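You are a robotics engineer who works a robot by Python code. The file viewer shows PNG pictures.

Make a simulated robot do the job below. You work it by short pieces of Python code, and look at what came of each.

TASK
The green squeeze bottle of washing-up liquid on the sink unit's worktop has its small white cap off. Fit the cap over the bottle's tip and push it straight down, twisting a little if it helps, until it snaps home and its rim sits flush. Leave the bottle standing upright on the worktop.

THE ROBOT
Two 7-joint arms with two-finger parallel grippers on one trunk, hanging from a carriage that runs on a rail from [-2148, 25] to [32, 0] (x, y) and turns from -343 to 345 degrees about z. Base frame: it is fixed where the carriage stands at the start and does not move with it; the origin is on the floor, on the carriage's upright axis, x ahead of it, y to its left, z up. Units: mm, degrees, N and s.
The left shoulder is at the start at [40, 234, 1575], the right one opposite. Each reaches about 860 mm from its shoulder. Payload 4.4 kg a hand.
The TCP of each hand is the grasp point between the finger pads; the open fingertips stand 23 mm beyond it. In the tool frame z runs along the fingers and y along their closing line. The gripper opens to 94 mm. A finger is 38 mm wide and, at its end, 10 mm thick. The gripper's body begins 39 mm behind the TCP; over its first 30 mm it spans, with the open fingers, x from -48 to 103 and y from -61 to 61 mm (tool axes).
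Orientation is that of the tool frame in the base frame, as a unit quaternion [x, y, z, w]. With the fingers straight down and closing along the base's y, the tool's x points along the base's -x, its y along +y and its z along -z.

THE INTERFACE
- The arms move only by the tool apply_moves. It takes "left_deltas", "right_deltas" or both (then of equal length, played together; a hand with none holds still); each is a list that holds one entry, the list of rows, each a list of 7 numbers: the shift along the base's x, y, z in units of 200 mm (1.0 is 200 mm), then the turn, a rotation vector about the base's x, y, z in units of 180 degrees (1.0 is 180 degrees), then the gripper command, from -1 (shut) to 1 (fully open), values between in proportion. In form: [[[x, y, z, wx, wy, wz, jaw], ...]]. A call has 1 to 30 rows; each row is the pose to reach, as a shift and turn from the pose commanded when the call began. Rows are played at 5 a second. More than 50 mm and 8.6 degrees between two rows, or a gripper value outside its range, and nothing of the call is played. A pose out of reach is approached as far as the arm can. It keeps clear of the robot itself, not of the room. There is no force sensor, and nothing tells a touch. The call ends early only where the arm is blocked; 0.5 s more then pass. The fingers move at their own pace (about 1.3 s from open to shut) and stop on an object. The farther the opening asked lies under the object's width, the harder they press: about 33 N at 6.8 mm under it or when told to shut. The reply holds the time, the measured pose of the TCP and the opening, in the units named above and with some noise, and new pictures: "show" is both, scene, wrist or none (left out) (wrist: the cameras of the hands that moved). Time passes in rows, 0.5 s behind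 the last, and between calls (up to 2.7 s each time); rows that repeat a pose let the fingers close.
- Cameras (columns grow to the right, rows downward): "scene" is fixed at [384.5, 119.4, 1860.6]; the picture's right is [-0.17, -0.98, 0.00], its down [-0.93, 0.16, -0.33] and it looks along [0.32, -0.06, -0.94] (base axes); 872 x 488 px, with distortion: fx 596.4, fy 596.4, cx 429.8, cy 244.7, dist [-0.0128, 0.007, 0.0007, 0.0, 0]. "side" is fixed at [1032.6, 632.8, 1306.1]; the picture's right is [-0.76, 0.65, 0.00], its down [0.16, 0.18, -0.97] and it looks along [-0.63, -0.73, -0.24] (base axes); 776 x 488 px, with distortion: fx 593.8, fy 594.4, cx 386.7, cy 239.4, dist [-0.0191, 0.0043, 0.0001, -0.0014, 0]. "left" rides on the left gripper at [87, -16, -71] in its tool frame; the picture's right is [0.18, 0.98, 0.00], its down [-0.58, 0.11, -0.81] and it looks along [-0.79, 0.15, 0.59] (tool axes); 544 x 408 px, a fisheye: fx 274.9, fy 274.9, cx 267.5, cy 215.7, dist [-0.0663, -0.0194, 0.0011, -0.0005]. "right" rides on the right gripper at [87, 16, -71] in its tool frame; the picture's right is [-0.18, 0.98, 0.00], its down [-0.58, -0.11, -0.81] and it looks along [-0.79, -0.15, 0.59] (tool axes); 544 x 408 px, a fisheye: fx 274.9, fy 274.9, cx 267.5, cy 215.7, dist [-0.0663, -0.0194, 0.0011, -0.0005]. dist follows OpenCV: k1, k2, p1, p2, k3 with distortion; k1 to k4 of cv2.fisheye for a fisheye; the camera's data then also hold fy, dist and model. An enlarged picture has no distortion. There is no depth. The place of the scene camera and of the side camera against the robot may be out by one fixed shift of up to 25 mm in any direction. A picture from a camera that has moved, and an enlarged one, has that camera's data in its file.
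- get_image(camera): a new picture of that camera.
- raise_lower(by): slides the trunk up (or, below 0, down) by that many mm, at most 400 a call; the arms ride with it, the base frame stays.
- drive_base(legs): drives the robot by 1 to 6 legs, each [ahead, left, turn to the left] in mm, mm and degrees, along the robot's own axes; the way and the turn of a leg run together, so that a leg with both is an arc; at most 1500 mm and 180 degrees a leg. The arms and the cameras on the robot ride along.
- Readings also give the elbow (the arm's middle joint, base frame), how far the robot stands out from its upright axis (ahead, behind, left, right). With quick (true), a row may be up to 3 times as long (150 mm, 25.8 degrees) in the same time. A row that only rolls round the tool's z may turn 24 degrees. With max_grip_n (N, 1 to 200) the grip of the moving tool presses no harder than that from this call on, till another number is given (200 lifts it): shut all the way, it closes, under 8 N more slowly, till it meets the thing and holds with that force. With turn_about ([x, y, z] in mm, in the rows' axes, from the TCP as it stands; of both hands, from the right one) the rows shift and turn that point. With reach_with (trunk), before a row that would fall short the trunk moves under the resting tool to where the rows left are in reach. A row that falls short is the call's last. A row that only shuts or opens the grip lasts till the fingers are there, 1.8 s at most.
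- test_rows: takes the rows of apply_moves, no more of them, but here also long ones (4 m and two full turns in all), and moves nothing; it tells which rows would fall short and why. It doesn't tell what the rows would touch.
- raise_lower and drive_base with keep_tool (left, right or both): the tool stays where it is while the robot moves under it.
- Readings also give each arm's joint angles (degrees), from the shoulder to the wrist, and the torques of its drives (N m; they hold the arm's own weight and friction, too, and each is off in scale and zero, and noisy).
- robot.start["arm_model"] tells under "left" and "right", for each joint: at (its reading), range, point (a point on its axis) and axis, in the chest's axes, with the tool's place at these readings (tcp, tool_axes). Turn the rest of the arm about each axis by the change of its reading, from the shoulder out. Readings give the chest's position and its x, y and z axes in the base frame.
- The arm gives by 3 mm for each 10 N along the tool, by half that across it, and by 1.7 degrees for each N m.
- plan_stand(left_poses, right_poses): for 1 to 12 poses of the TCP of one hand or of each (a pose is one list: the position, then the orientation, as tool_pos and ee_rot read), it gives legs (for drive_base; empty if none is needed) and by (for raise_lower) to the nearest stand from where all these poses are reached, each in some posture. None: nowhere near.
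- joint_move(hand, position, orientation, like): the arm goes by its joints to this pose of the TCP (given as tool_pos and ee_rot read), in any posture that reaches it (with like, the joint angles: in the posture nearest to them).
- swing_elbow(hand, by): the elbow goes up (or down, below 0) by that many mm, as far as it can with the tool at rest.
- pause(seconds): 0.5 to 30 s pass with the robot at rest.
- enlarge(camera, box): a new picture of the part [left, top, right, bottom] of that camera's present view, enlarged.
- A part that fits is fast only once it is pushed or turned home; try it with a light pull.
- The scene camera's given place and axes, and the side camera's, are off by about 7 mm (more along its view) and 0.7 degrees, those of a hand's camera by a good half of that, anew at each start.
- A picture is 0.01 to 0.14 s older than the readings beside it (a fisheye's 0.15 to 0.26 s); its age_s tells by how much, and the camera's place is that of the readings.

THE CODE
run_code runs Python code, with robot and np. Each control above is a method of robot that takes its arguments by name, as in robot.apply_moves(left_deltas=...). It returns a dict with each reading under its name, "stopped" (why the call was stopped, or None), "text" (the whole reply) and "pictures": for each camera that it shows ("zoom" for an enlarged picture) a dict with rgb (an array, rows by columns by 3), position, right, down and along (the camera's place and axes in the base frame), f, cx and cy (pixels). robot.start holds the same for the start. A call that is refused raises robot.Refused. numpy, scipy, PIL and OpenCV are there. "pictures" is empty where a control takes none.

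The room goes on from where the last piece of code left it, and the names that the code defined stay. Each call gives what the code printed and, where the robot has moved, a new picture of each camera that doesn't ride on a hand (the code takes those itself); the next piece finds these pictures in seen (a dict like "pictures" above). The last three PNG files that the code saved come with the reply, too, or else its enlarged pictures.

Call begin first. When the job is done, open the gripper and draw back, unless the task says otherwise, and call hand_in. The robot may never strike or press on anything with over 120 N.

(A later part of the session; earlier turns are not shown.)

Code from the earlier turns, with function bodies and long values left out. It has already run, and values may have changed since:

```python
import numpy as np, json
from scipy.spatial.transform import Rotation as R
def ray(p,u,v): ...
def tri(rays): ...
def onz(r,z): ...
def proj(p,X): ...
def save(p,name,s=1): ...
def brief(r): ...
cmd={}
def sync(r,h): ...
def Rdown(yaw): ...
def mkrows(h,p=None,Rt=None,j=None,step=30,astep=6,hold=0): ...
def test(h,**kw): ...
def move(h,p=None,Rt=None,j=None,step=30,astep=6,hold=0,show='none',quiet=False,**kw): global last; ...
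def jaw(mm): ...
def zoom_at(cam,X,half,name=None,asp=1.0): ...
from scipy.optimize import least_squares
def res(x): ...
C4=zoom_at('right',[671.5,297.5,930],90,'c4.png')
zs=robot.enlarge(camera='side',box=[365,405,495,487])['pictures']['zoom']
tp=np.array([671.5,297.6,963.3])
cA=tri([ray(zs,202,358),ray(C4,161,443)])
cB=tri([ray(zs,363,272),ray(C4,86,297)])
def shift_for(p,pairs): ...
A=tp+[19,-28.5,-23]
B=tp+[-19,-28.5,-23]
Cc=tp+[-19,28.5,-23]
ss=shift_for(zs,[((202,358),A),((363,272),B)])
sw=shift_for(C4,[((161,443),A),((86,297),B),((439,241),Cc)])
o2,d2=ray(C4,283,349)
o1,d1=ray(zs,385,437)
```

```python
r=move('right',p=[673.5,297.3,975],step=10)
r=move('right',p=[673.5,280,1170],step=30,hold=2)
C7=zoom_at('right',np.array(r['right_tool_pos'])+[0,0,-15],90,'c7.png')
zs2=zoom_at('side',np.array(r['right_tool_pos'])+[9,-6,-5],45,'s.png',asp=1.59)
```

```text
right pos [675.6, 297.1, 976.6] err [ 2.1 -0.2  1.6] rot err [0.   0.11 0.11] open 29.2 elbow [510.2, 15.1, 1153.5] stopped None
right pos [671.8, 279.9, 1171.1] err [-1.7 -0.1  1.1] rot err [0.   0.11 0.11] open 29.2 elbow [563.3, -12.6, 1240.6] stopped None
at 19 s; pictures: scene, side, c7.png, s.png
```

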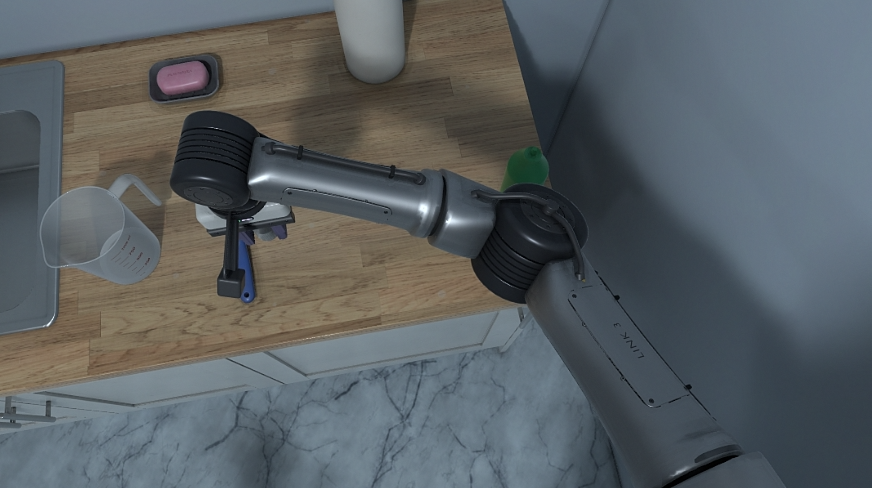

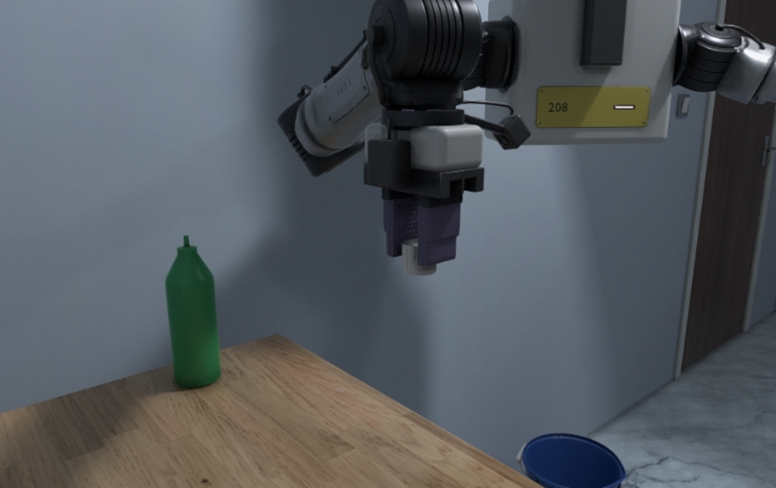

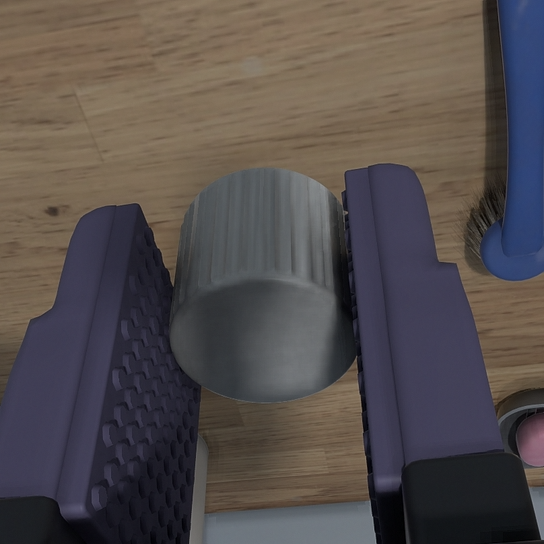

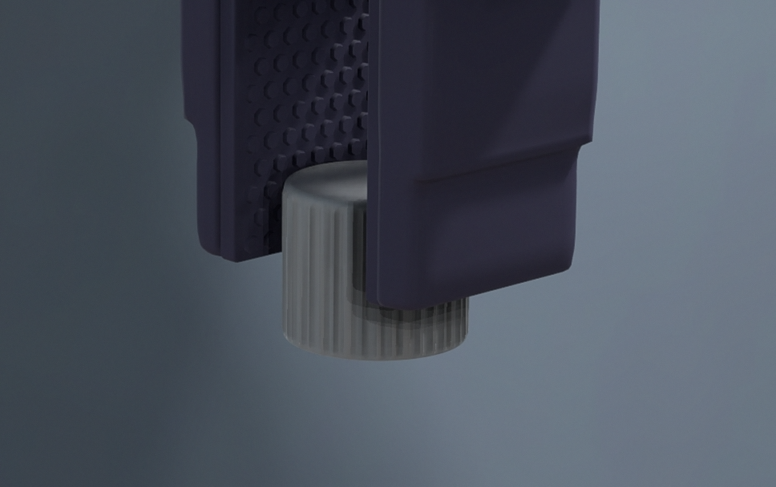

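```python
r=robot.raise_lower(by=100)
cmd['right']['p']=cmd['right']['p']+[0,0,100]; cmd['left']['p']=cmd['left']['p']+[0,0,100]
brief(r)
Rt=R.from_rotvec(np.array([1,-1,0])/2**.5*75,degrees=True)*Rdown(0)
t=test('right',p=[740,350,1270],Rt=Rt)
if 'every row' in t['text']:
    r=move('right',p=[740,350,1270],Rt=Rt,hold=2)
    zs3=zoom_at('side',np.array(r['right_tool_pos'])+Rt.apply([0,0,30])+[9,-6,14],50,'s.png',asp=1.59)
```

```text
clock 21.2
stopped None
left_tool_pos [39.0, 579.7, 1188.5]
left_ee_rot [-0.467, 0.884, 0.0, -0.001]
left_opening 94.0
left_elbow [-280.4, 503.6, 1328.0]
right_tool_pos [673.0, 280.7, 1271.0]
right_ee_rot [-0.001, 1.0, 0.0, -0.001]
right_opening 29.2
right_elbow [567.3, -12.1, 1344.1]
right_joint angles [63.1, 42.9, -44.6, 74.6, 63.0, -108.4, 74.7]
right_joint torques [20.19, 5.41, 7.75, 5.63, 0.08, 0.03, 0.33]
robot x, y, heading [1.3, -0.7, 55.5]
chest position [1.2, -0.4, 1454.6]
stands out [667.0, 94.0, 595.0, 554.0]
every row is in reach
right pos [738.8, 350.1, 1271.2] err [-1.2  0.1  1.2] rot err [-0.02 -0.16 -0.1 ] open 29.2 elbow [536.4, -69.5, 1263.8] stopped None
at 24 s; pictures: scene, side, s.png
```

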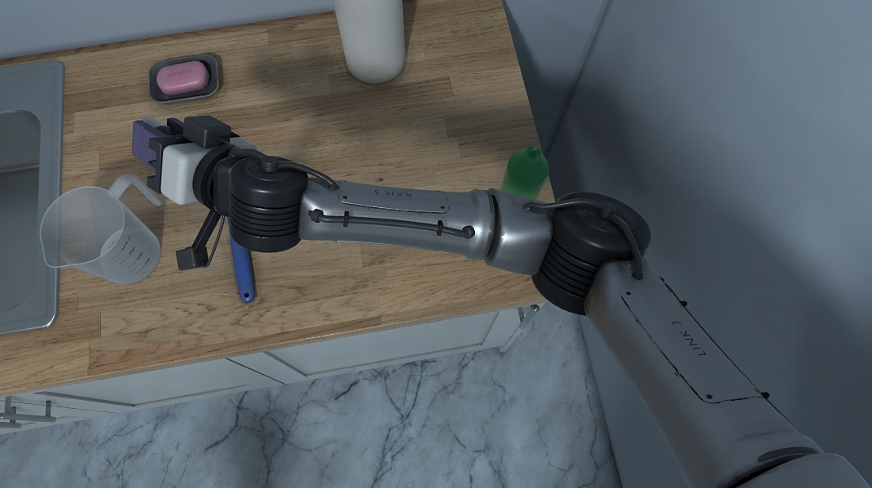

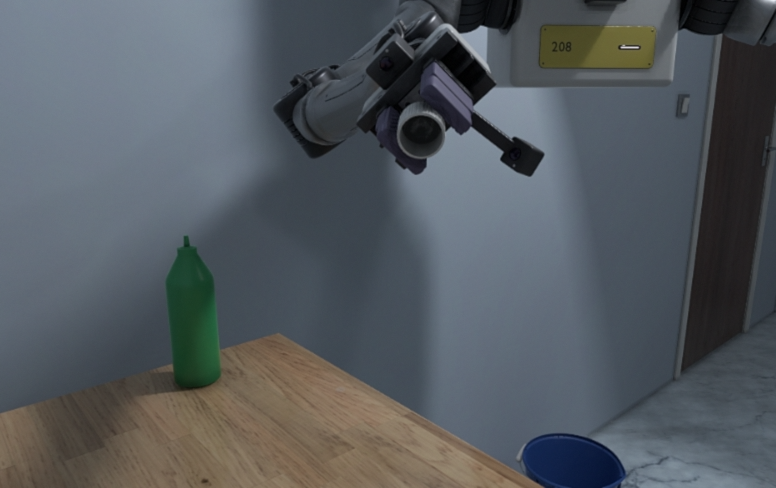

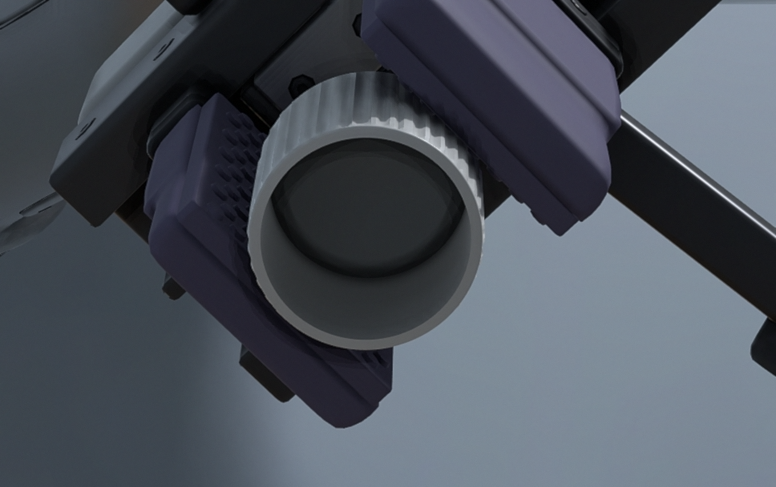

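```python
r=move('right',p=[673,280,1270],Rt=Rdown(0),hold=1)
g=robot.get_image(camera='left');save(g['pictures']['left'],'l.png',1.5)
```

```text
right pos [673.2, 281.0, 1272.1] err [0.2 1.  2.1] rot err [0.11 0.   0.11] open 29.2 elbow [568.5, -17.9, 1346.9] stopped None
at 28 s; pictures: scene, side, l.png
```

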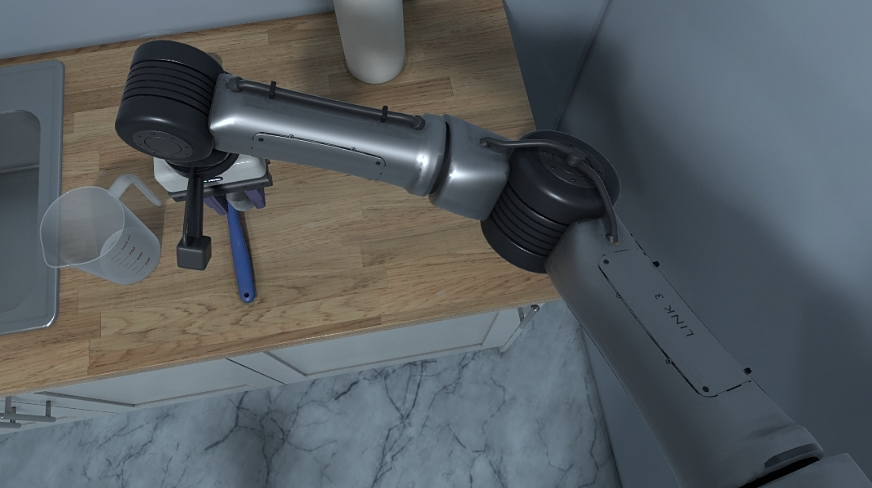

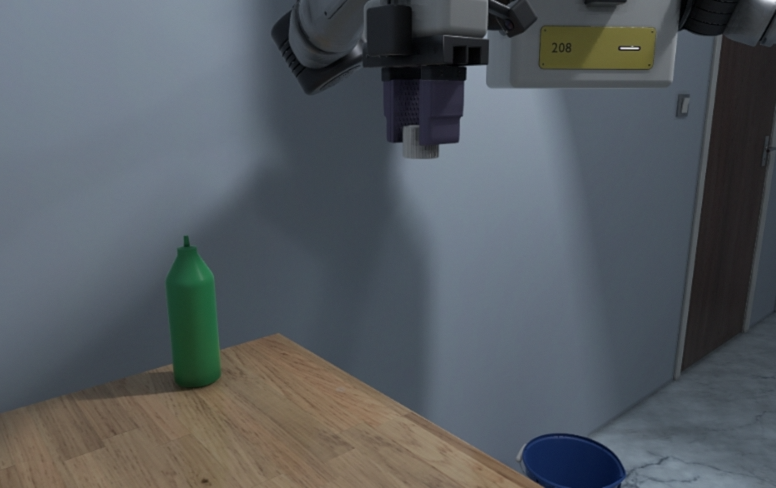

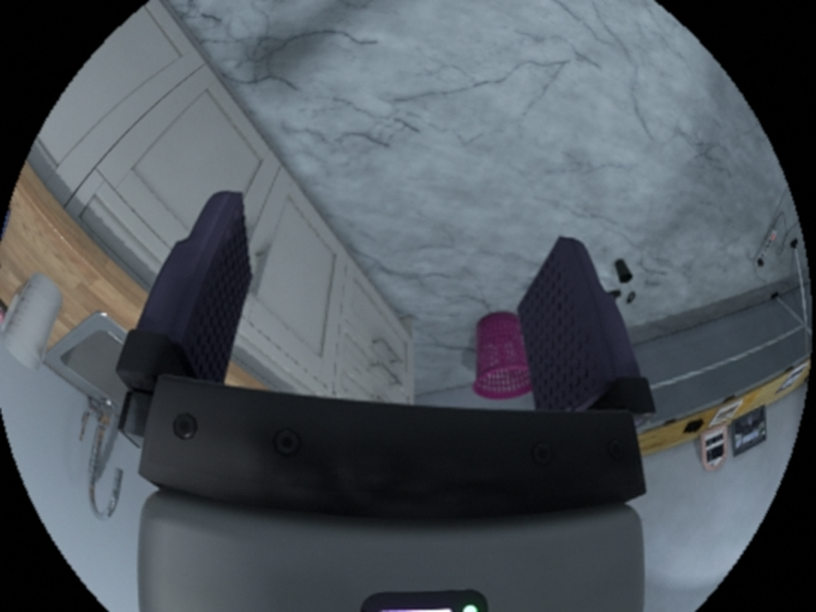

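```python
r=robot.drive_base(legs=[[0,0,25]],keep_tool='right')
brief(r)
sync(r,'left')
cmd['right']['p']=np.array(r['right_tool_pos']);cmd['right']['R']=R.from_quat(r['right_ee_rot'])
test('right',p=[738,-87,1200],Rt=Rdown(0))
r=move('right',p=[715,100,1240],Rt=Rdown(0))
print(r['right_joint angles'])
```

```text
clock 31.6
stopped None
left_tool_pos [-217.0, 540.1, 1189.0]
left_ee_rot [-0.651, 0.759, 0.0, 0.001]
left_opening 94.0
left_elbow [-469.8, 330.9, 1327.7]
right_tool_pos [670.0, 289.1, 1271.0]
right_ee_rot [-0.007, 1.0, 0.003, 0.0]
right_opening 29.2
right_elbow [607.1, -31.9, 1464.7]
right_joint angles [33.5, 92.5, -38.9, 95.4, 91.7, -84.2, 84.2]
right_joint torques [7.19, 17.79, 9.16, 1.73, 0.1, 0.18, 0.26]
robot x, y, heading [-1.2, -1.5, 81.1]
chest position [-0.4, -0.6, 1452.2]
stands out [555.0, 94.0, 596.0, 685.0]
every row is in reach
right pos [716.8, 97.0, 1241.1] err [ 1.8 -3.   1.1] rot err [ 0.    0.11 -0.11] open 29.2 elbow [566.9, -130.4, 1585.4] stopped None
[35.0, 118.6, -72.4, 101.9, 110.1, -54.4, 62.2]
at 34 s; pictures: scene, side
```

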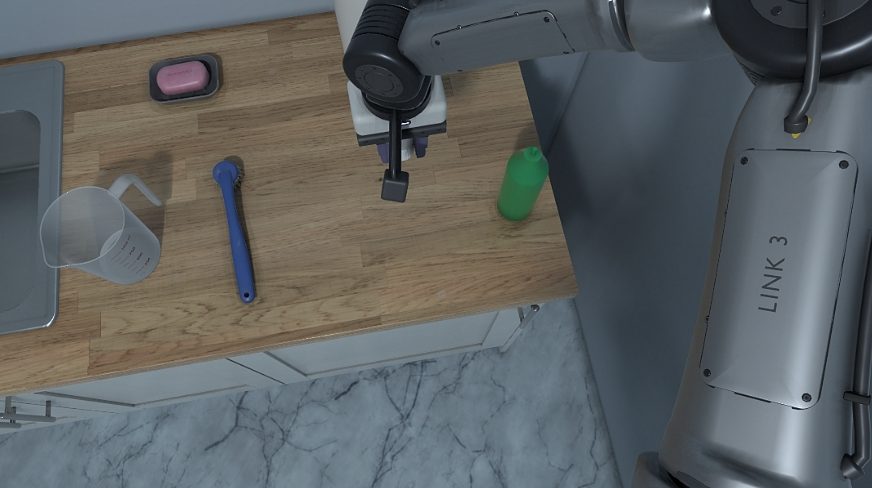

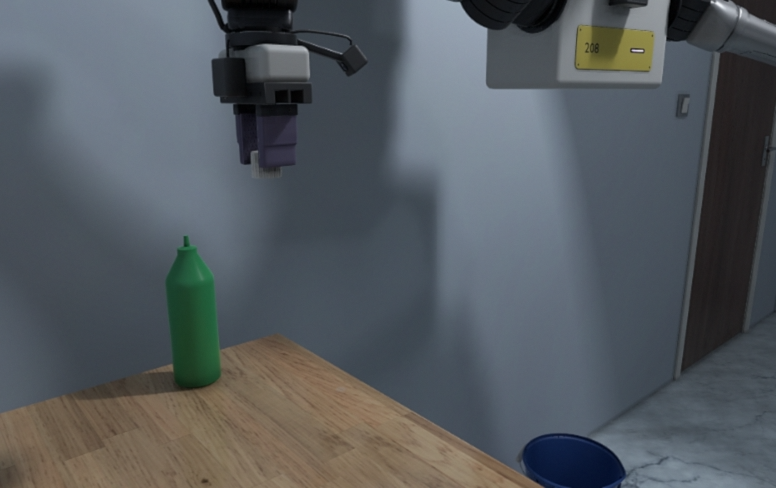

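```python
r=move('right',p=[730,0,1220]);print(r['right_joint angles'])
if r['right_elbow'][1]>-230:
    r=move('right',p=[738,-87,1205],hold=2);print(r['right_joint angles'],r['right_joint torques'])
    B1=zoom_at('right',[738,-87,1140],90,'b1.png')
    SB1=zoom_at('side',[747,-91,1150],45,'s.png',asp=1.59)
```

```text
right pos [729.5, -1.6, 1220.9] err [-0.5 -1.6  0.9] rot err [ 0.    0.11 -0.11] open 29.2 elbow [547.3, -164.1, 1594.6] stopped None
[40.7, 124.2, -88.8, 100.4, 115.0, -47.2, 47.8]
right pos [738.9, -88.5, 1205.2] err [ 0.9 -1.5  0.2] rot err [ 0.    0.11 -0.11] open 29.2 elbow [523.9, -198.9, 1589.7] stopped None
[47.8, 128.0, -101.6, 95.8, 119.1, -45.1, 34.1] [-6.15, 14.23, 6.06, -1.25, -0.11, 0.06, 0.33]
at 37 s; pictures: scene, side, b1.png, s.png
```

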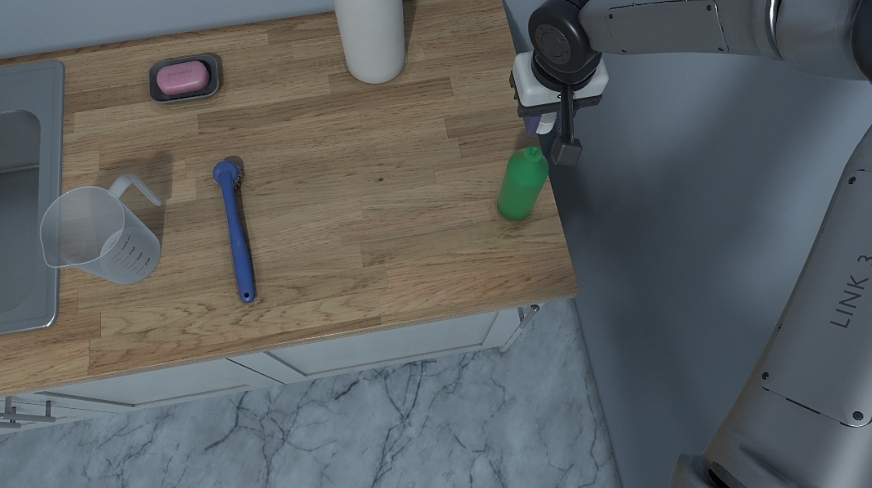

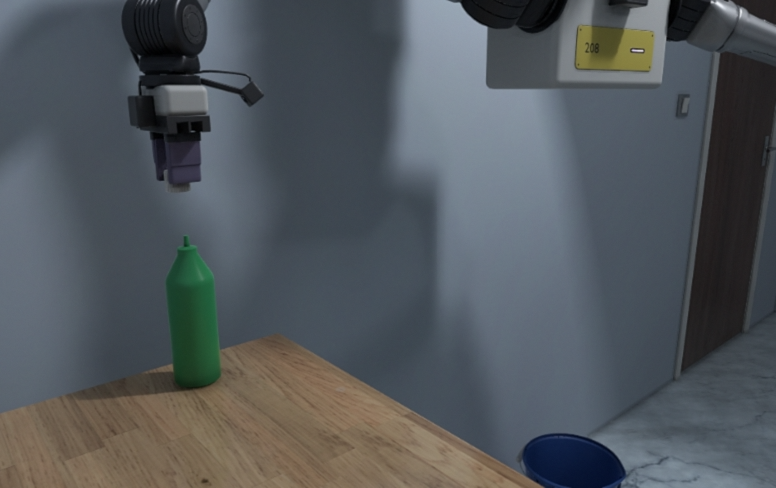

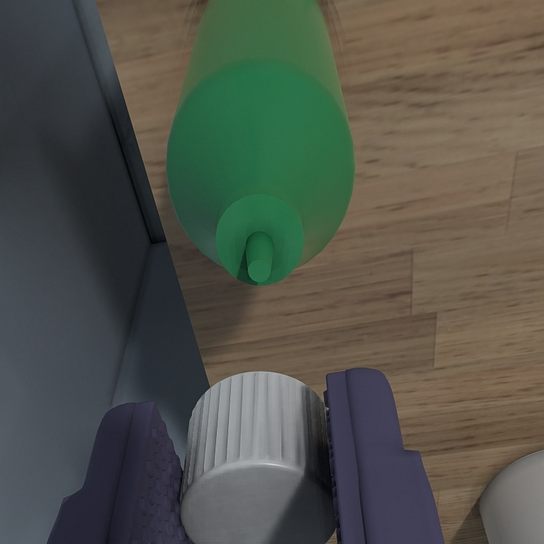

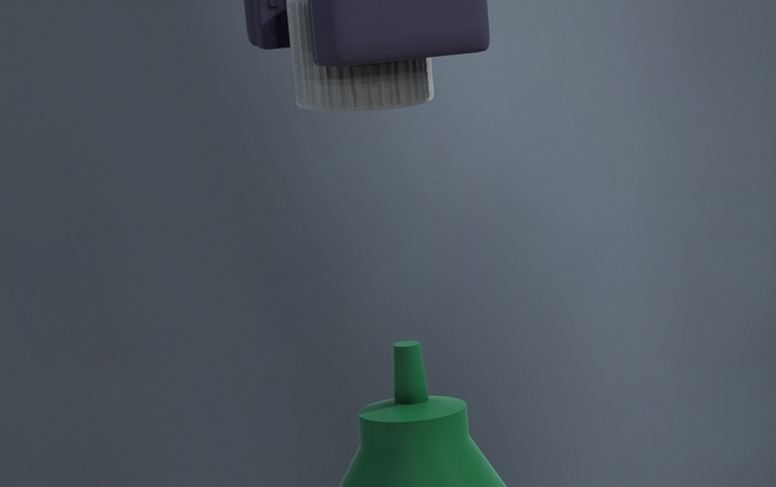

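```python
r=move('right',p=[738,-86,1157],step=15,hold=3)
def views(tag):
    w=robot.enlarge(camera='right',box=[200,75,340,215])['pictures']['zoom'];save(w,'w.png',1.5)
    s=robot.enlarge(camera='side',box=[122,200,252,282])['pictures']['zoom'];save(s,'s.png')
    c=robot.enlarge(camera='scene',box=[465,110,610,191])['pictures']['zoom'];save(c,'c.png')
    V[tag]=(w,s,c);return w,s,c
V={}
w,s,c=views('a')
print(r['right_joint torques'])
```

```text
right pos [739.2, -87.5, 1156.9] err [ 1.2 -1.5 -0.1] rot err [ 0.    0.11 -0.11] open 29.2 elbow [543.2, -188.3, 1560.2] stopped None
[-5.67, 14.89, 5.42, -1.12, -0.02, 0.09, 0.29]
at 38 s; pictures: scene, side, w.png, s.png, c.png
```

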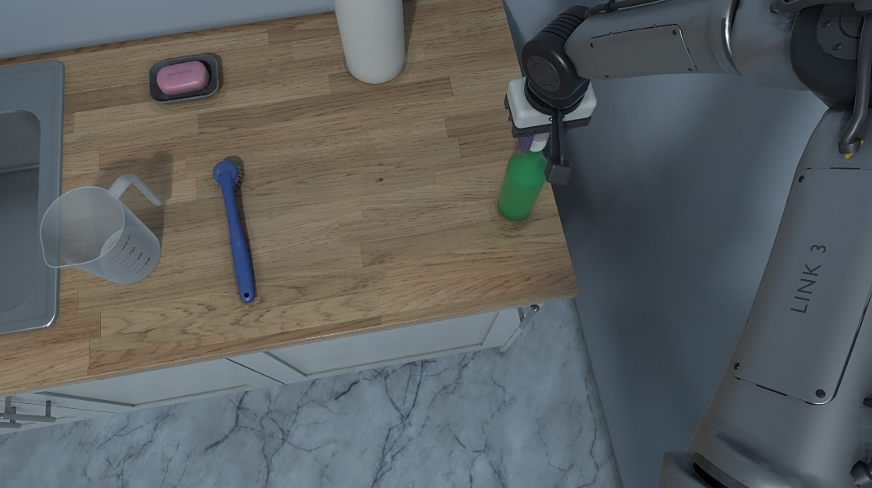

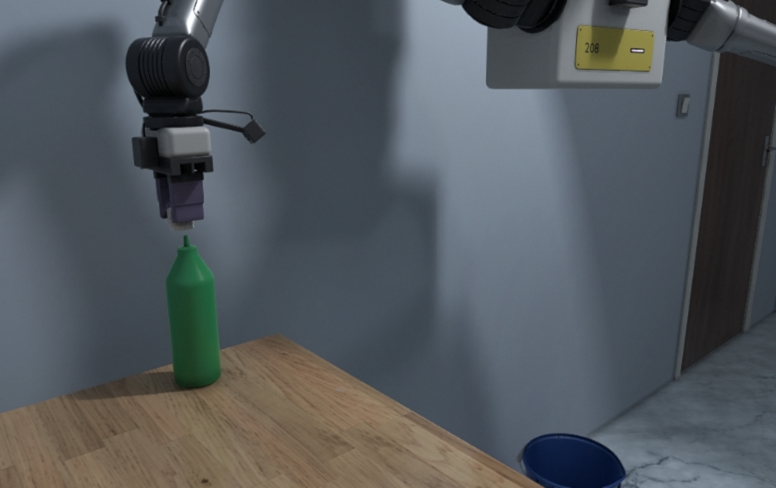

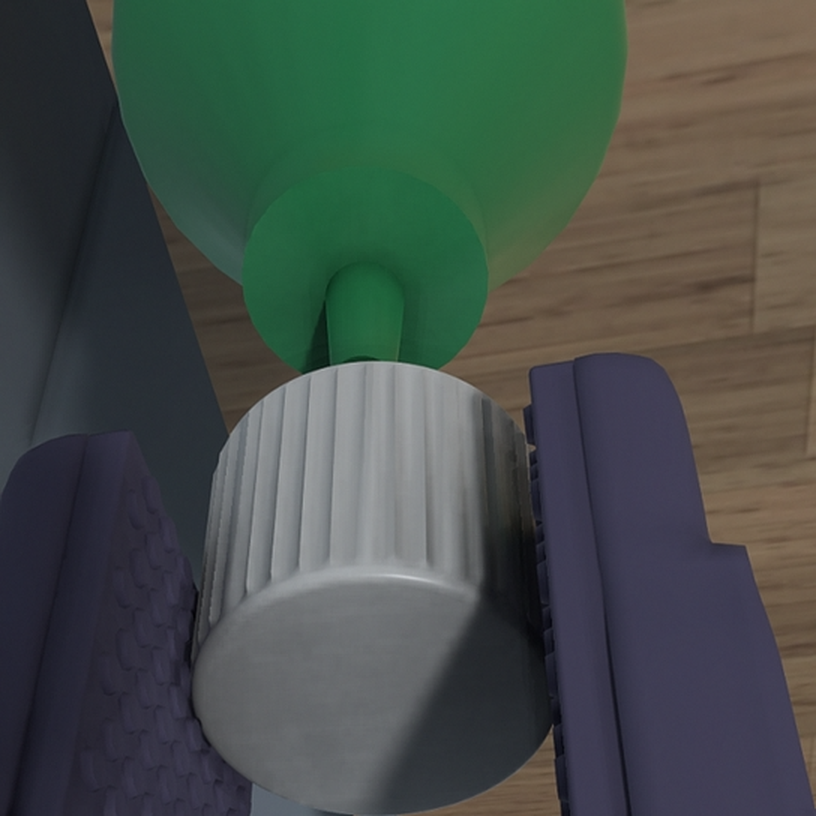

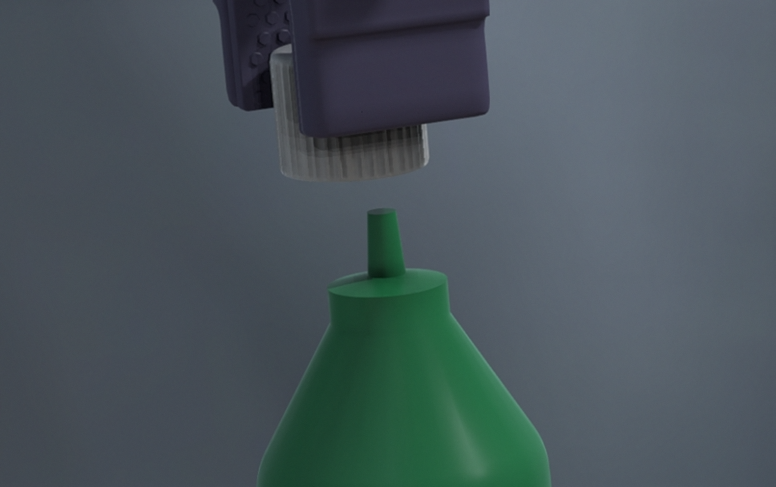

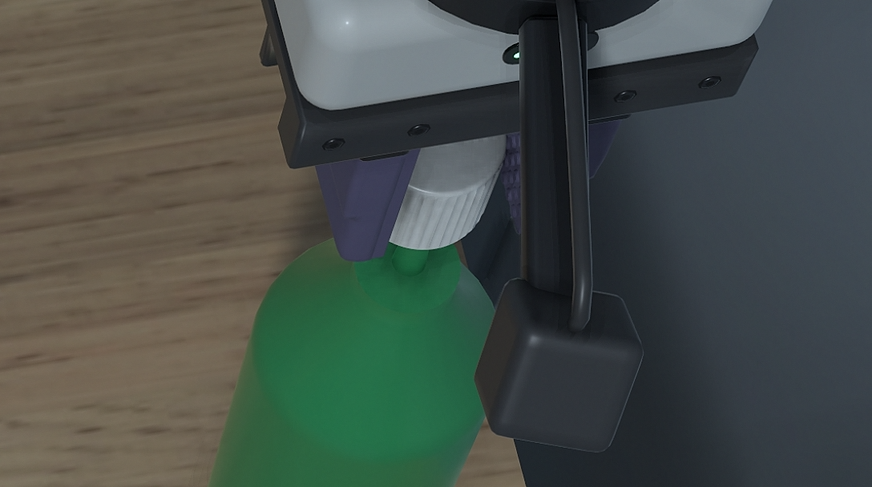

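```python
def az(p,u,v):
    o,d=ray(p,u,v);return np.arctan2(d[1],d[0])
def lat(p,capuv,neckuv,X,sc=1):
    o=np.array(p['position']);D=np.linalg.norm((np.array(X)-o)[:2])
    ac=[az(p,u/sc,v/sc) for u,v in capuv];an=[az(p,u/sc,v/sc) for u,v in neckuv]
    a=np.mean(an);n=np.array([-np.sin(a),np.cos(a)])
    print('  D',round(D,1),'cap dia',round(2*D*np.sin(abs(ac[0]-ac[1])/2),2),'neck dia',round(2*D*np.sin(abs(an[0]-an[1])/2),2),'n',n,'off',round(D*(a-np.mean(ac)),2))
    return n,D*(a-np.mean(ac))
n1,e1=lat(s,[(280,171),(429,161)],[(329,289),(447,277)],[747,-91,1111])
n2,e2=lat(w,[(192,680),(556,680)],[(243,280),(488,280)],[737,-87,1095],1.5)
print(np.linalg.solve([n1,n2],[e1,e2]))
# circle fits in the wrist view (radius known from the side view)
def circ(p,uvs,rad,x0,sc=1):
    f=lambda x:[np.linalg.norm(onz(ray(p,u/sc,v/sc),x[2])[:2]-x[:2])-rad for u,v in uvs]
    s_=least_squares(f,x0);return s_.x,np.round(s_.fun,2)
print('neck',circ(w,[(243,280),(488,285),(366,168),(280,200),(450,197),(270,345),(455,357)],12.3,[735,-87,1095],1.5))
print('cap rim',circ(w,[(378,362),(300,376),(250,408),(450,376),(500,407),(222,450)],15.1,[739,-87,1122],1.5))
print('cap top',circ(w,[(192,690),(375,565),(375,815),(240,775),(510,775),(250,603),(500,600)],15.0,[739,-87,1147],1.5))
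```

```text
D 778.1 cap dia 30.12 neck dia 24.23 n [ 0.93 -0.37] off -4.71
  D 85.3 cap dia 29.81 neck dia 26.16 n [0.22 0.98] off -1.41
[-5.17 -0.27]
neck (array([ 731.  ,  -89.  , 1101.79]), array([ 0.11, -0.09, -0.04, -0.08,  0.12, -0.05,  0.03]))
cap rim (array([ 737.31,  -89.03, 1126.78]), array([-0.03,  0.02,  0.03, -0.  ,  0.01, -0.02]))
cap top (array([ 735.9 ,  -88.57, 1153.27]), array([-0.11,  0.28,  0.14,  0.13, -0.21, -0.24,  0.01]))
at 38 s; pictures: none, as the robot has not moved
```

```python
r=move('right',p=cmd['right']['p']+[-5.2,-0.3,0],hold=1)
r=move('right',p=cmd['right']['p']+[0,0,-12],step=6,hold=3)
w,s,c=views('b')
print(r['right_joint torques'])
```

```text
right pos [735.2, -88.6, 1157.0] err [ 2.4 -2.3  0. ] rot err [ 0.    0.11 -0.11] open 29.2 elbow [542.6, -188.0, 1562.5] stopped None
right pos [734.6, -89.1, 1145.2] err [ 1.8 -2.8  0.2] rot err [ 0.    0.11 -0.11] open 29.2 elbow [548.8, -186.4, 1553.9] stopped None
[-5.47, 14.28, 5.22, -1.14, -0.05, 0.11, 0.35]
at 40 s; pictures: scene, side, w.png, s.png, c.png
```

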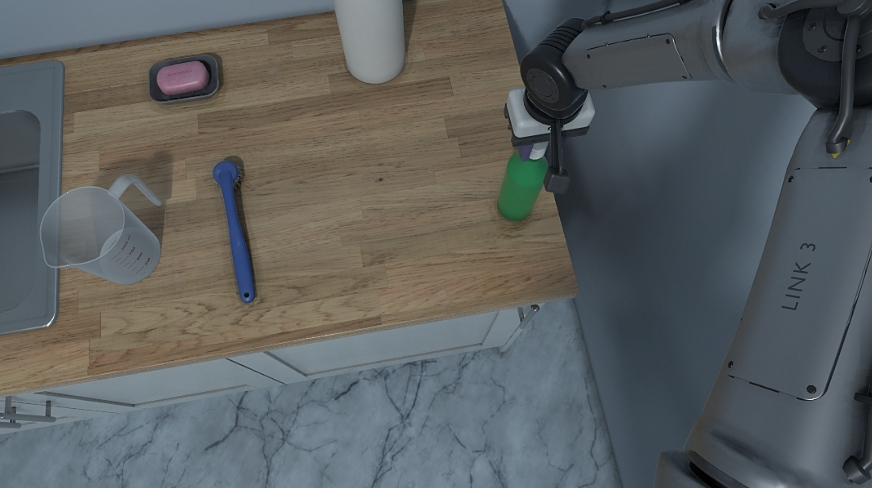

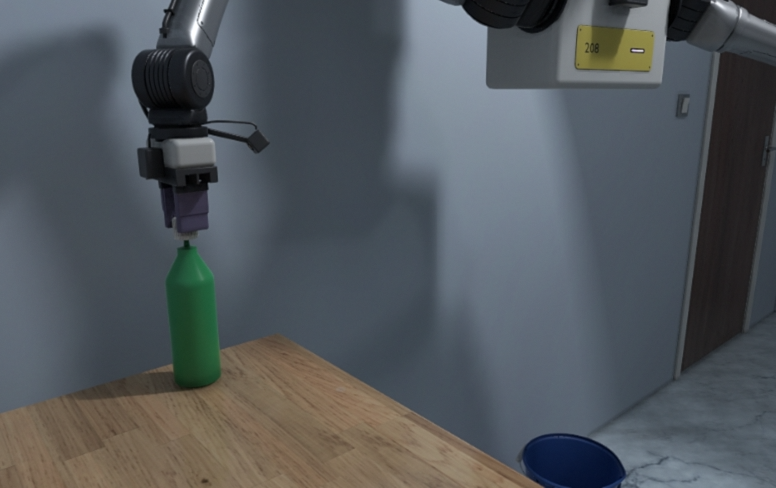

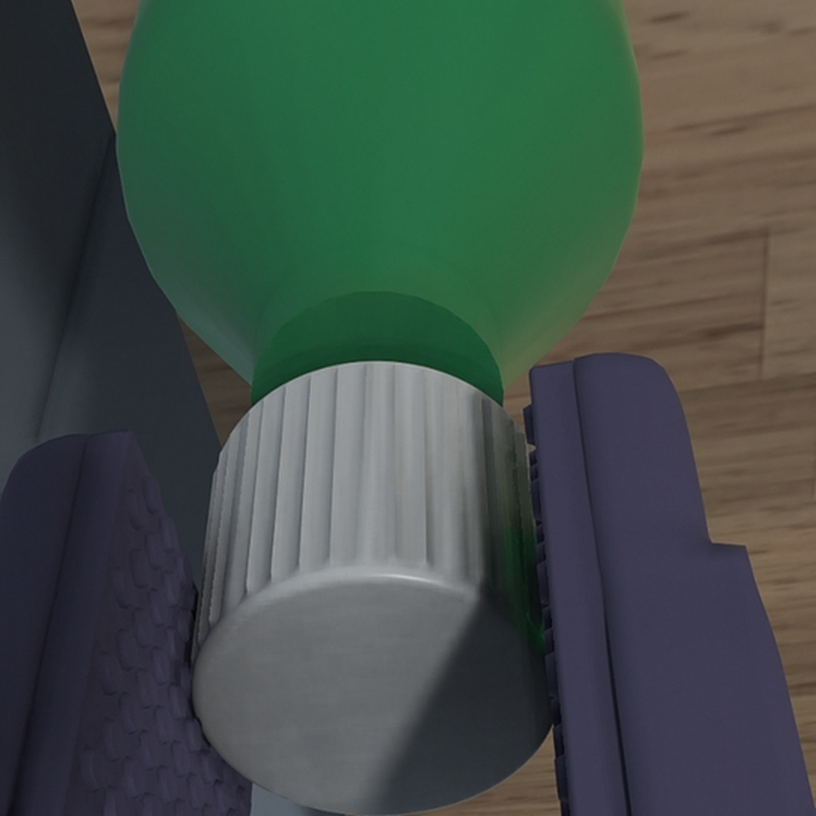

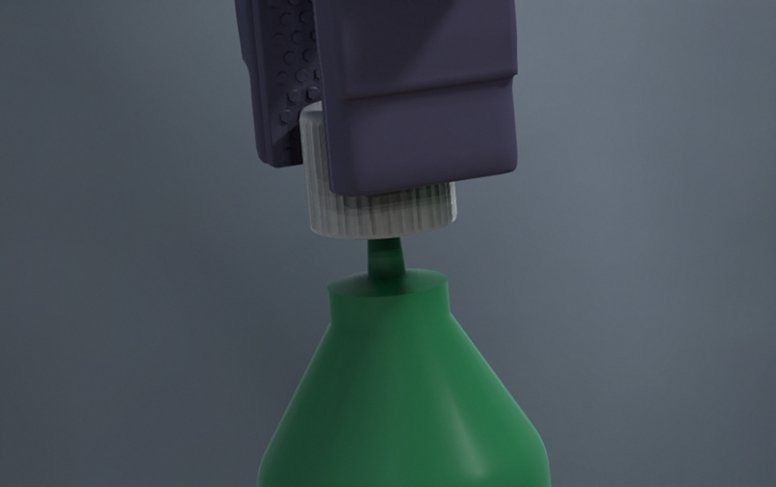

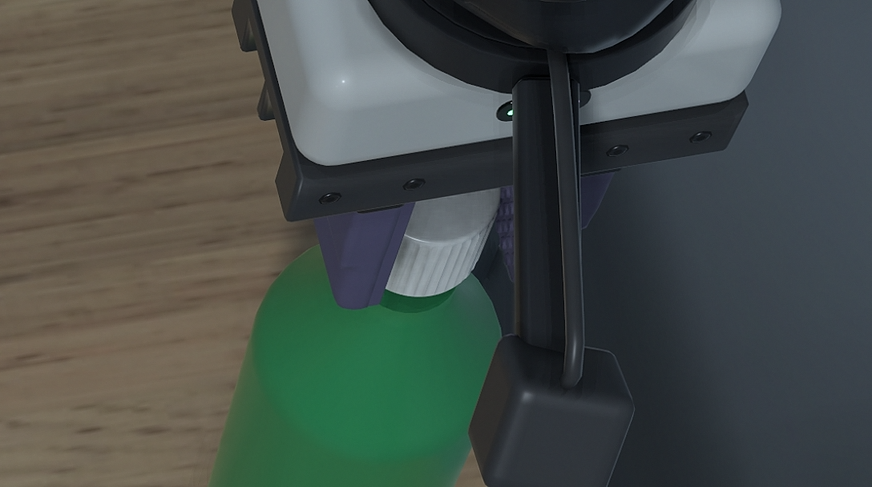

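```python
n1,e1=lat(s,[(310,228),(457,218)],[(328,289),(447,277)],[747,-91,1111])
print('neck',circ(w,[(251,395),(503,398),(376,291),(290,322),(462,320),(265,352),(490,352)],12.15,[735,-87,1095],1.5))
print('cap rim',circ(w,[(378,362),(300,376),(250,408),(450,376),(500,407),(222,450)],15.1,[739,-87,1122],1.5))
r=move('right',p=cmd['right']['p']+[0,0,-10],step=4,hold=3)
w,s,c=views('c')
print(r['right_joint torques'])
```

```text
D 778.1 cap dia 29.97 neck dia 24.43 n [ 0.93 -0.37] off 0.26
neck (array([ 729.91,  -89.15, 1104.03]), array([ 0.1 , -0.01,  0.1 , -0.06,  0.  , -0.1 , -0.03]))
cap rim (array([ 732.18,  -89.61, 1115.22]), array([-0.03,  0.02,  0.03, -0.  ,  0.01, -0.02]))
right pos [735.2, -86.5, 1135.0] err [ 2.4 -0.2  0. ] rot err [ 0.    0.11 -0.11] open 29.2 elbow [550.5, -182.9, 1551.5] stopped None
[-5.4, 14.62, 5.16, -1.18, 0.0, 0.09, 0.29]
at 41 s; pictures: scene, side, w.png, s.png, c.png
```

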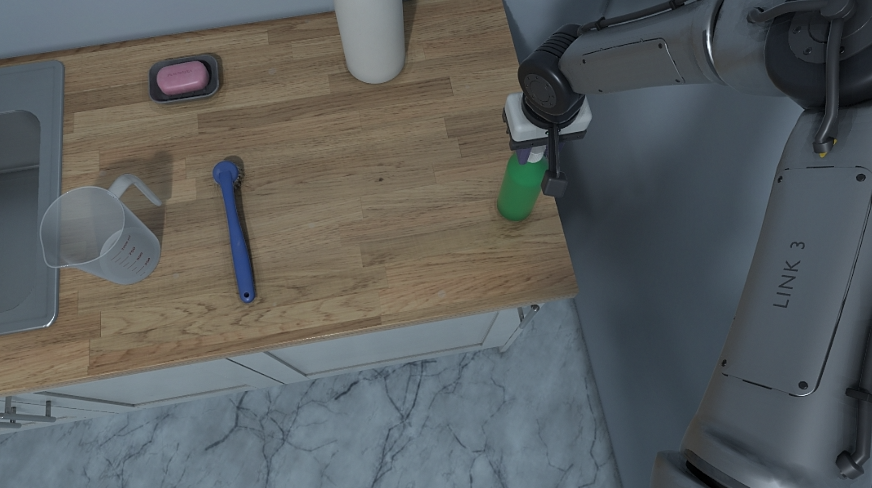

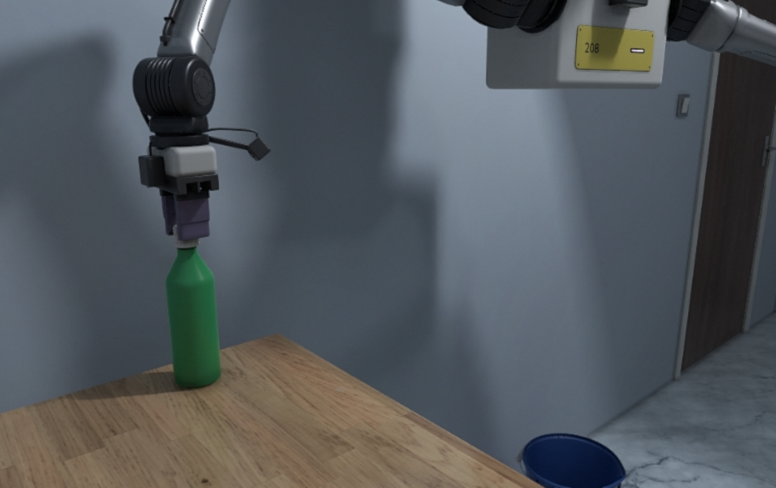

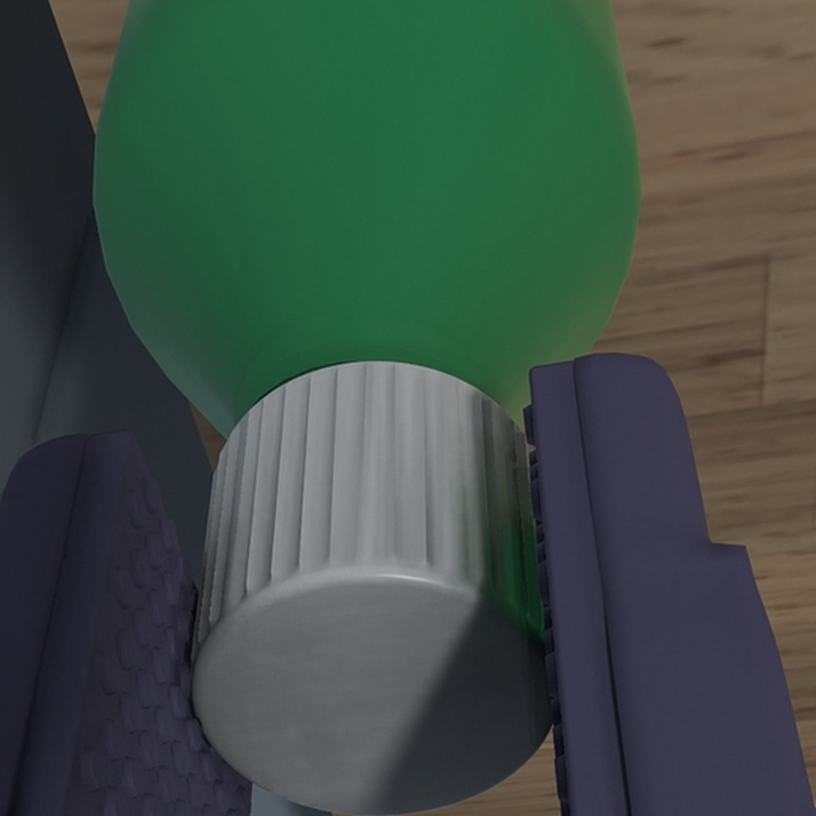

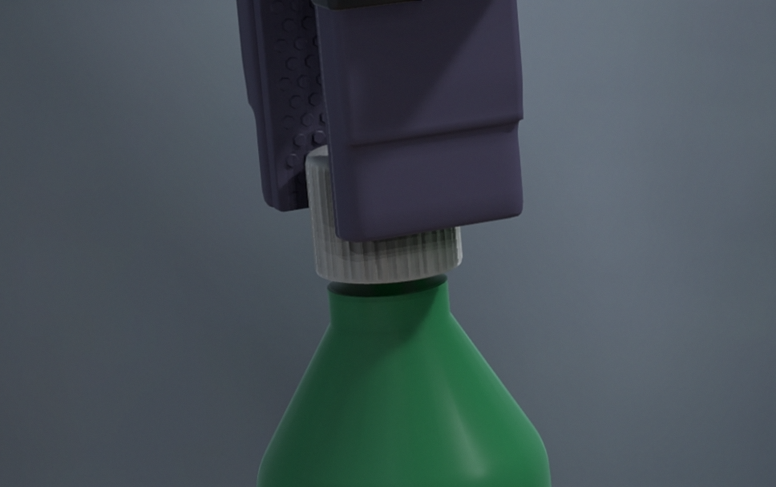

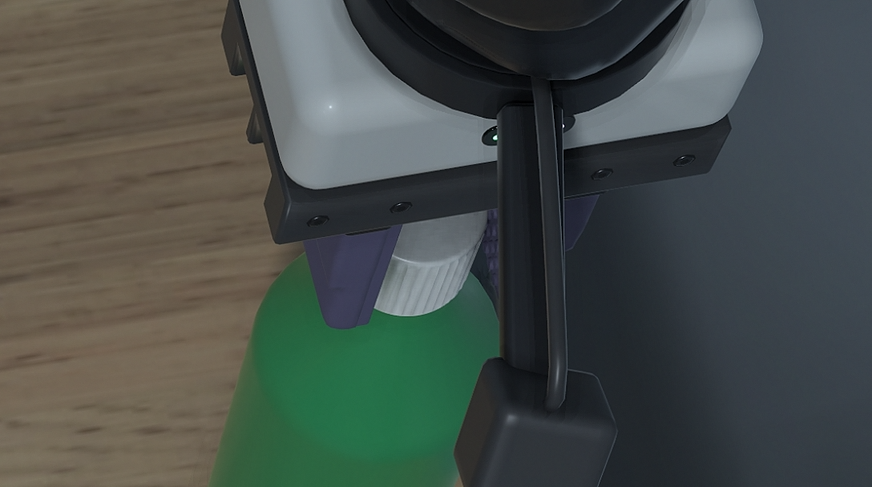

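```python
def body_off(w):
    # azimuth of the bottle's silhouette (widest place) against the cap's, in the wrist zoom
    im=w['rgb'].astype(int);m=(im[...,1]>im[...,0]+18)&(im[...,1]>im[...,2]+6)
    L=[];Rr=[]
    for v in range(20,170,6):
        xs=np.where(m[v])[0]
        if len(xs)>100: L.append(az(w,xs[0]-.5,v));Rr.append(az(w,xs[-1]+.5,v))
    a=(np.min(L[:12])+np.max(Rr[:12]))/2 if L[0]<Rr[0] else (np.max(L[:12])+np.min(Rr[:12]))/2
    a=np.median((np.array(L)+np.array(Rr))[:12]/2)
    ac=np.mean([az(w,192/1.5,680/1.5),az(w,556/1.5,680/1.5)])
    return round(85*(a-ac),2)
for k in 'abc': print(k,body_off(V[k][0]))
r=move('right',p=cmd['right']['p']+[-0.4,-2.0,0],hold=3)
w,s,c=views('d');print(body_off(w))
for i in range(3): print(robot.pause(seconds=0.5)['right_tool_pos'])
```

```text
a -1.19
b -0.0
c -1.4
right pos [734.3, -88.8, 1133.8] err [ 1.9 -0.5 -1.2] rot err [ 0.    0.11 -0.11] open 29.2 elbow [548.8, -183.1, 1549.2] stopped None
0.59
[734.3, -88.8, 1133.8]
[734.3, -88.7, 1133.8]
[734.3, -88.7, 1133.8]
at 44 s; pictures: scene, side, w.png, s.png, c.png
```

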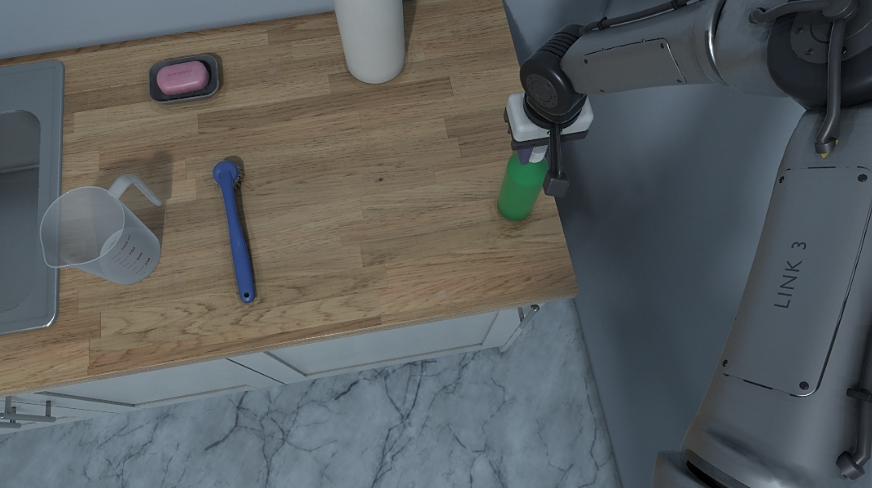

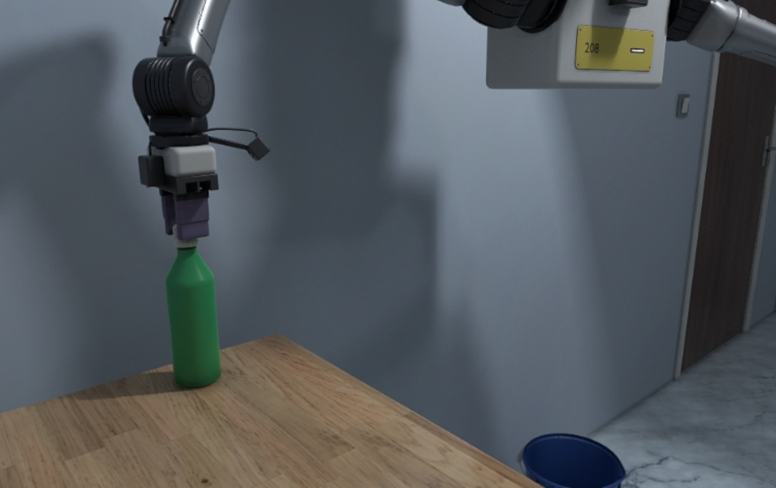

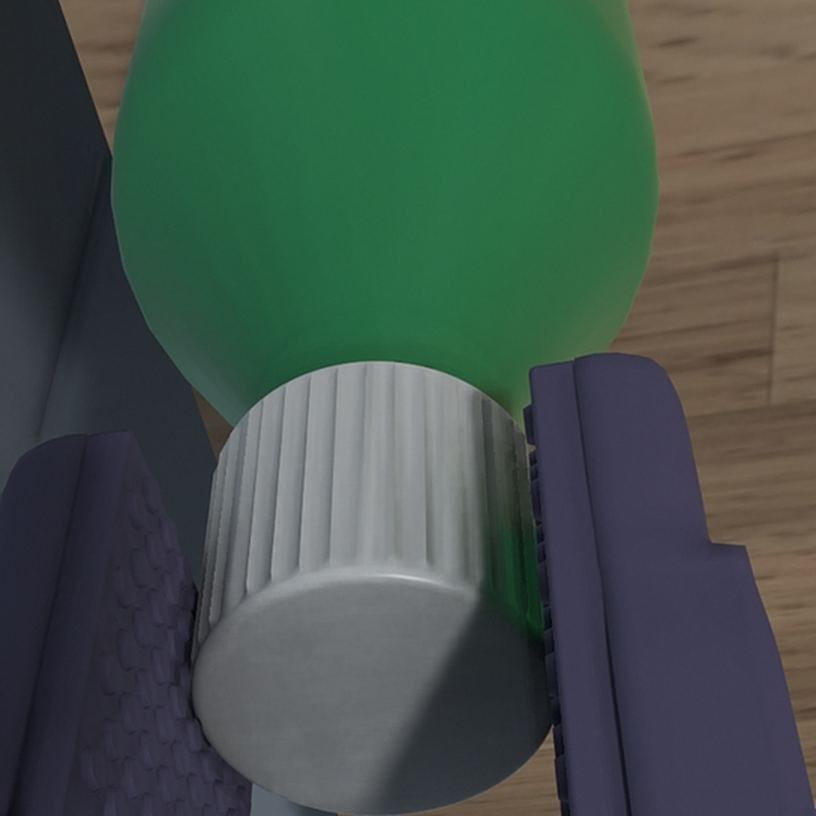

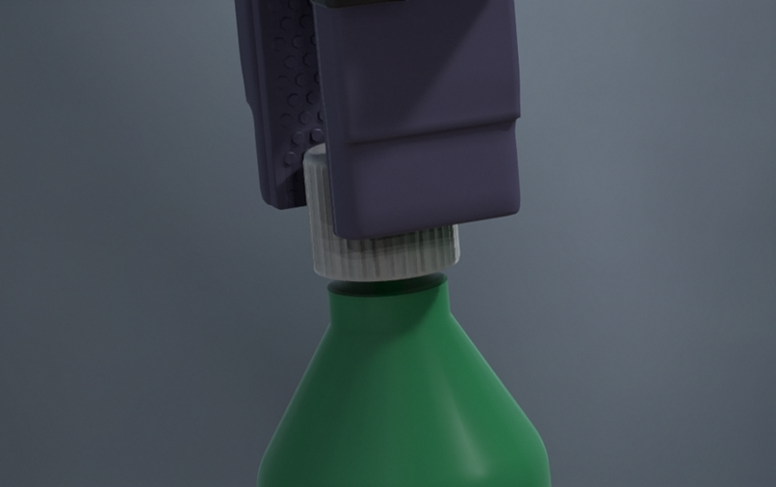

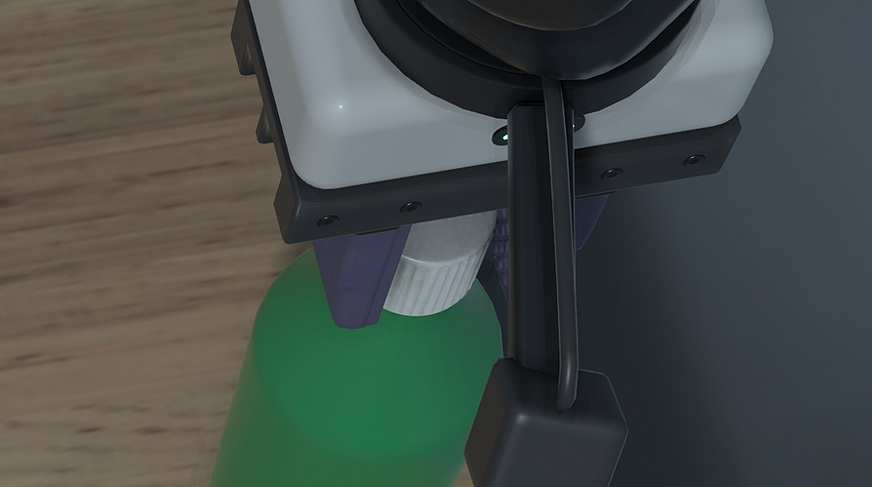

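```python
r=move('right',p=cmd['right']['p']+[0.15,0.5,-2],hold=2);print(r['right_joint torques'])
w,s,c=views('e');print(body_off(w))
if abs(body_off(w))<0.8:
    r=move('right',p=cmd['right']['p']+[0,0,-4],step=1.5,hold=2);print(r['right_joint torques'])
    w,s,c=views('f');print(body_off(w))
```

```text
right pos [734.5, -88.1, 1132.0] err [ 1.95 -0.3  -1.  ] rot err [ 0.    0.11 -0.11] open 29.2 elbow [550.0, -185.9, 1547.6] stopped None
[-5.15, 14.0, 4.98, -0.98, -0.03, 0.09, 0.3]
0.45
right pos [733.8, -88.9, 1129.4] err [ 1.25 -1.1   0.4 ] rot err [ 0.    0.11 -0.11] open 29.2 elbow [551.5, -182.6, 1544.9] stopped None
[-5.04, 13.6, 4.79, -1.11, -0.03, 0.12, 0.3]
0.48
at 45 s; pictures: scene, side, w.png, s.png, c.png
```

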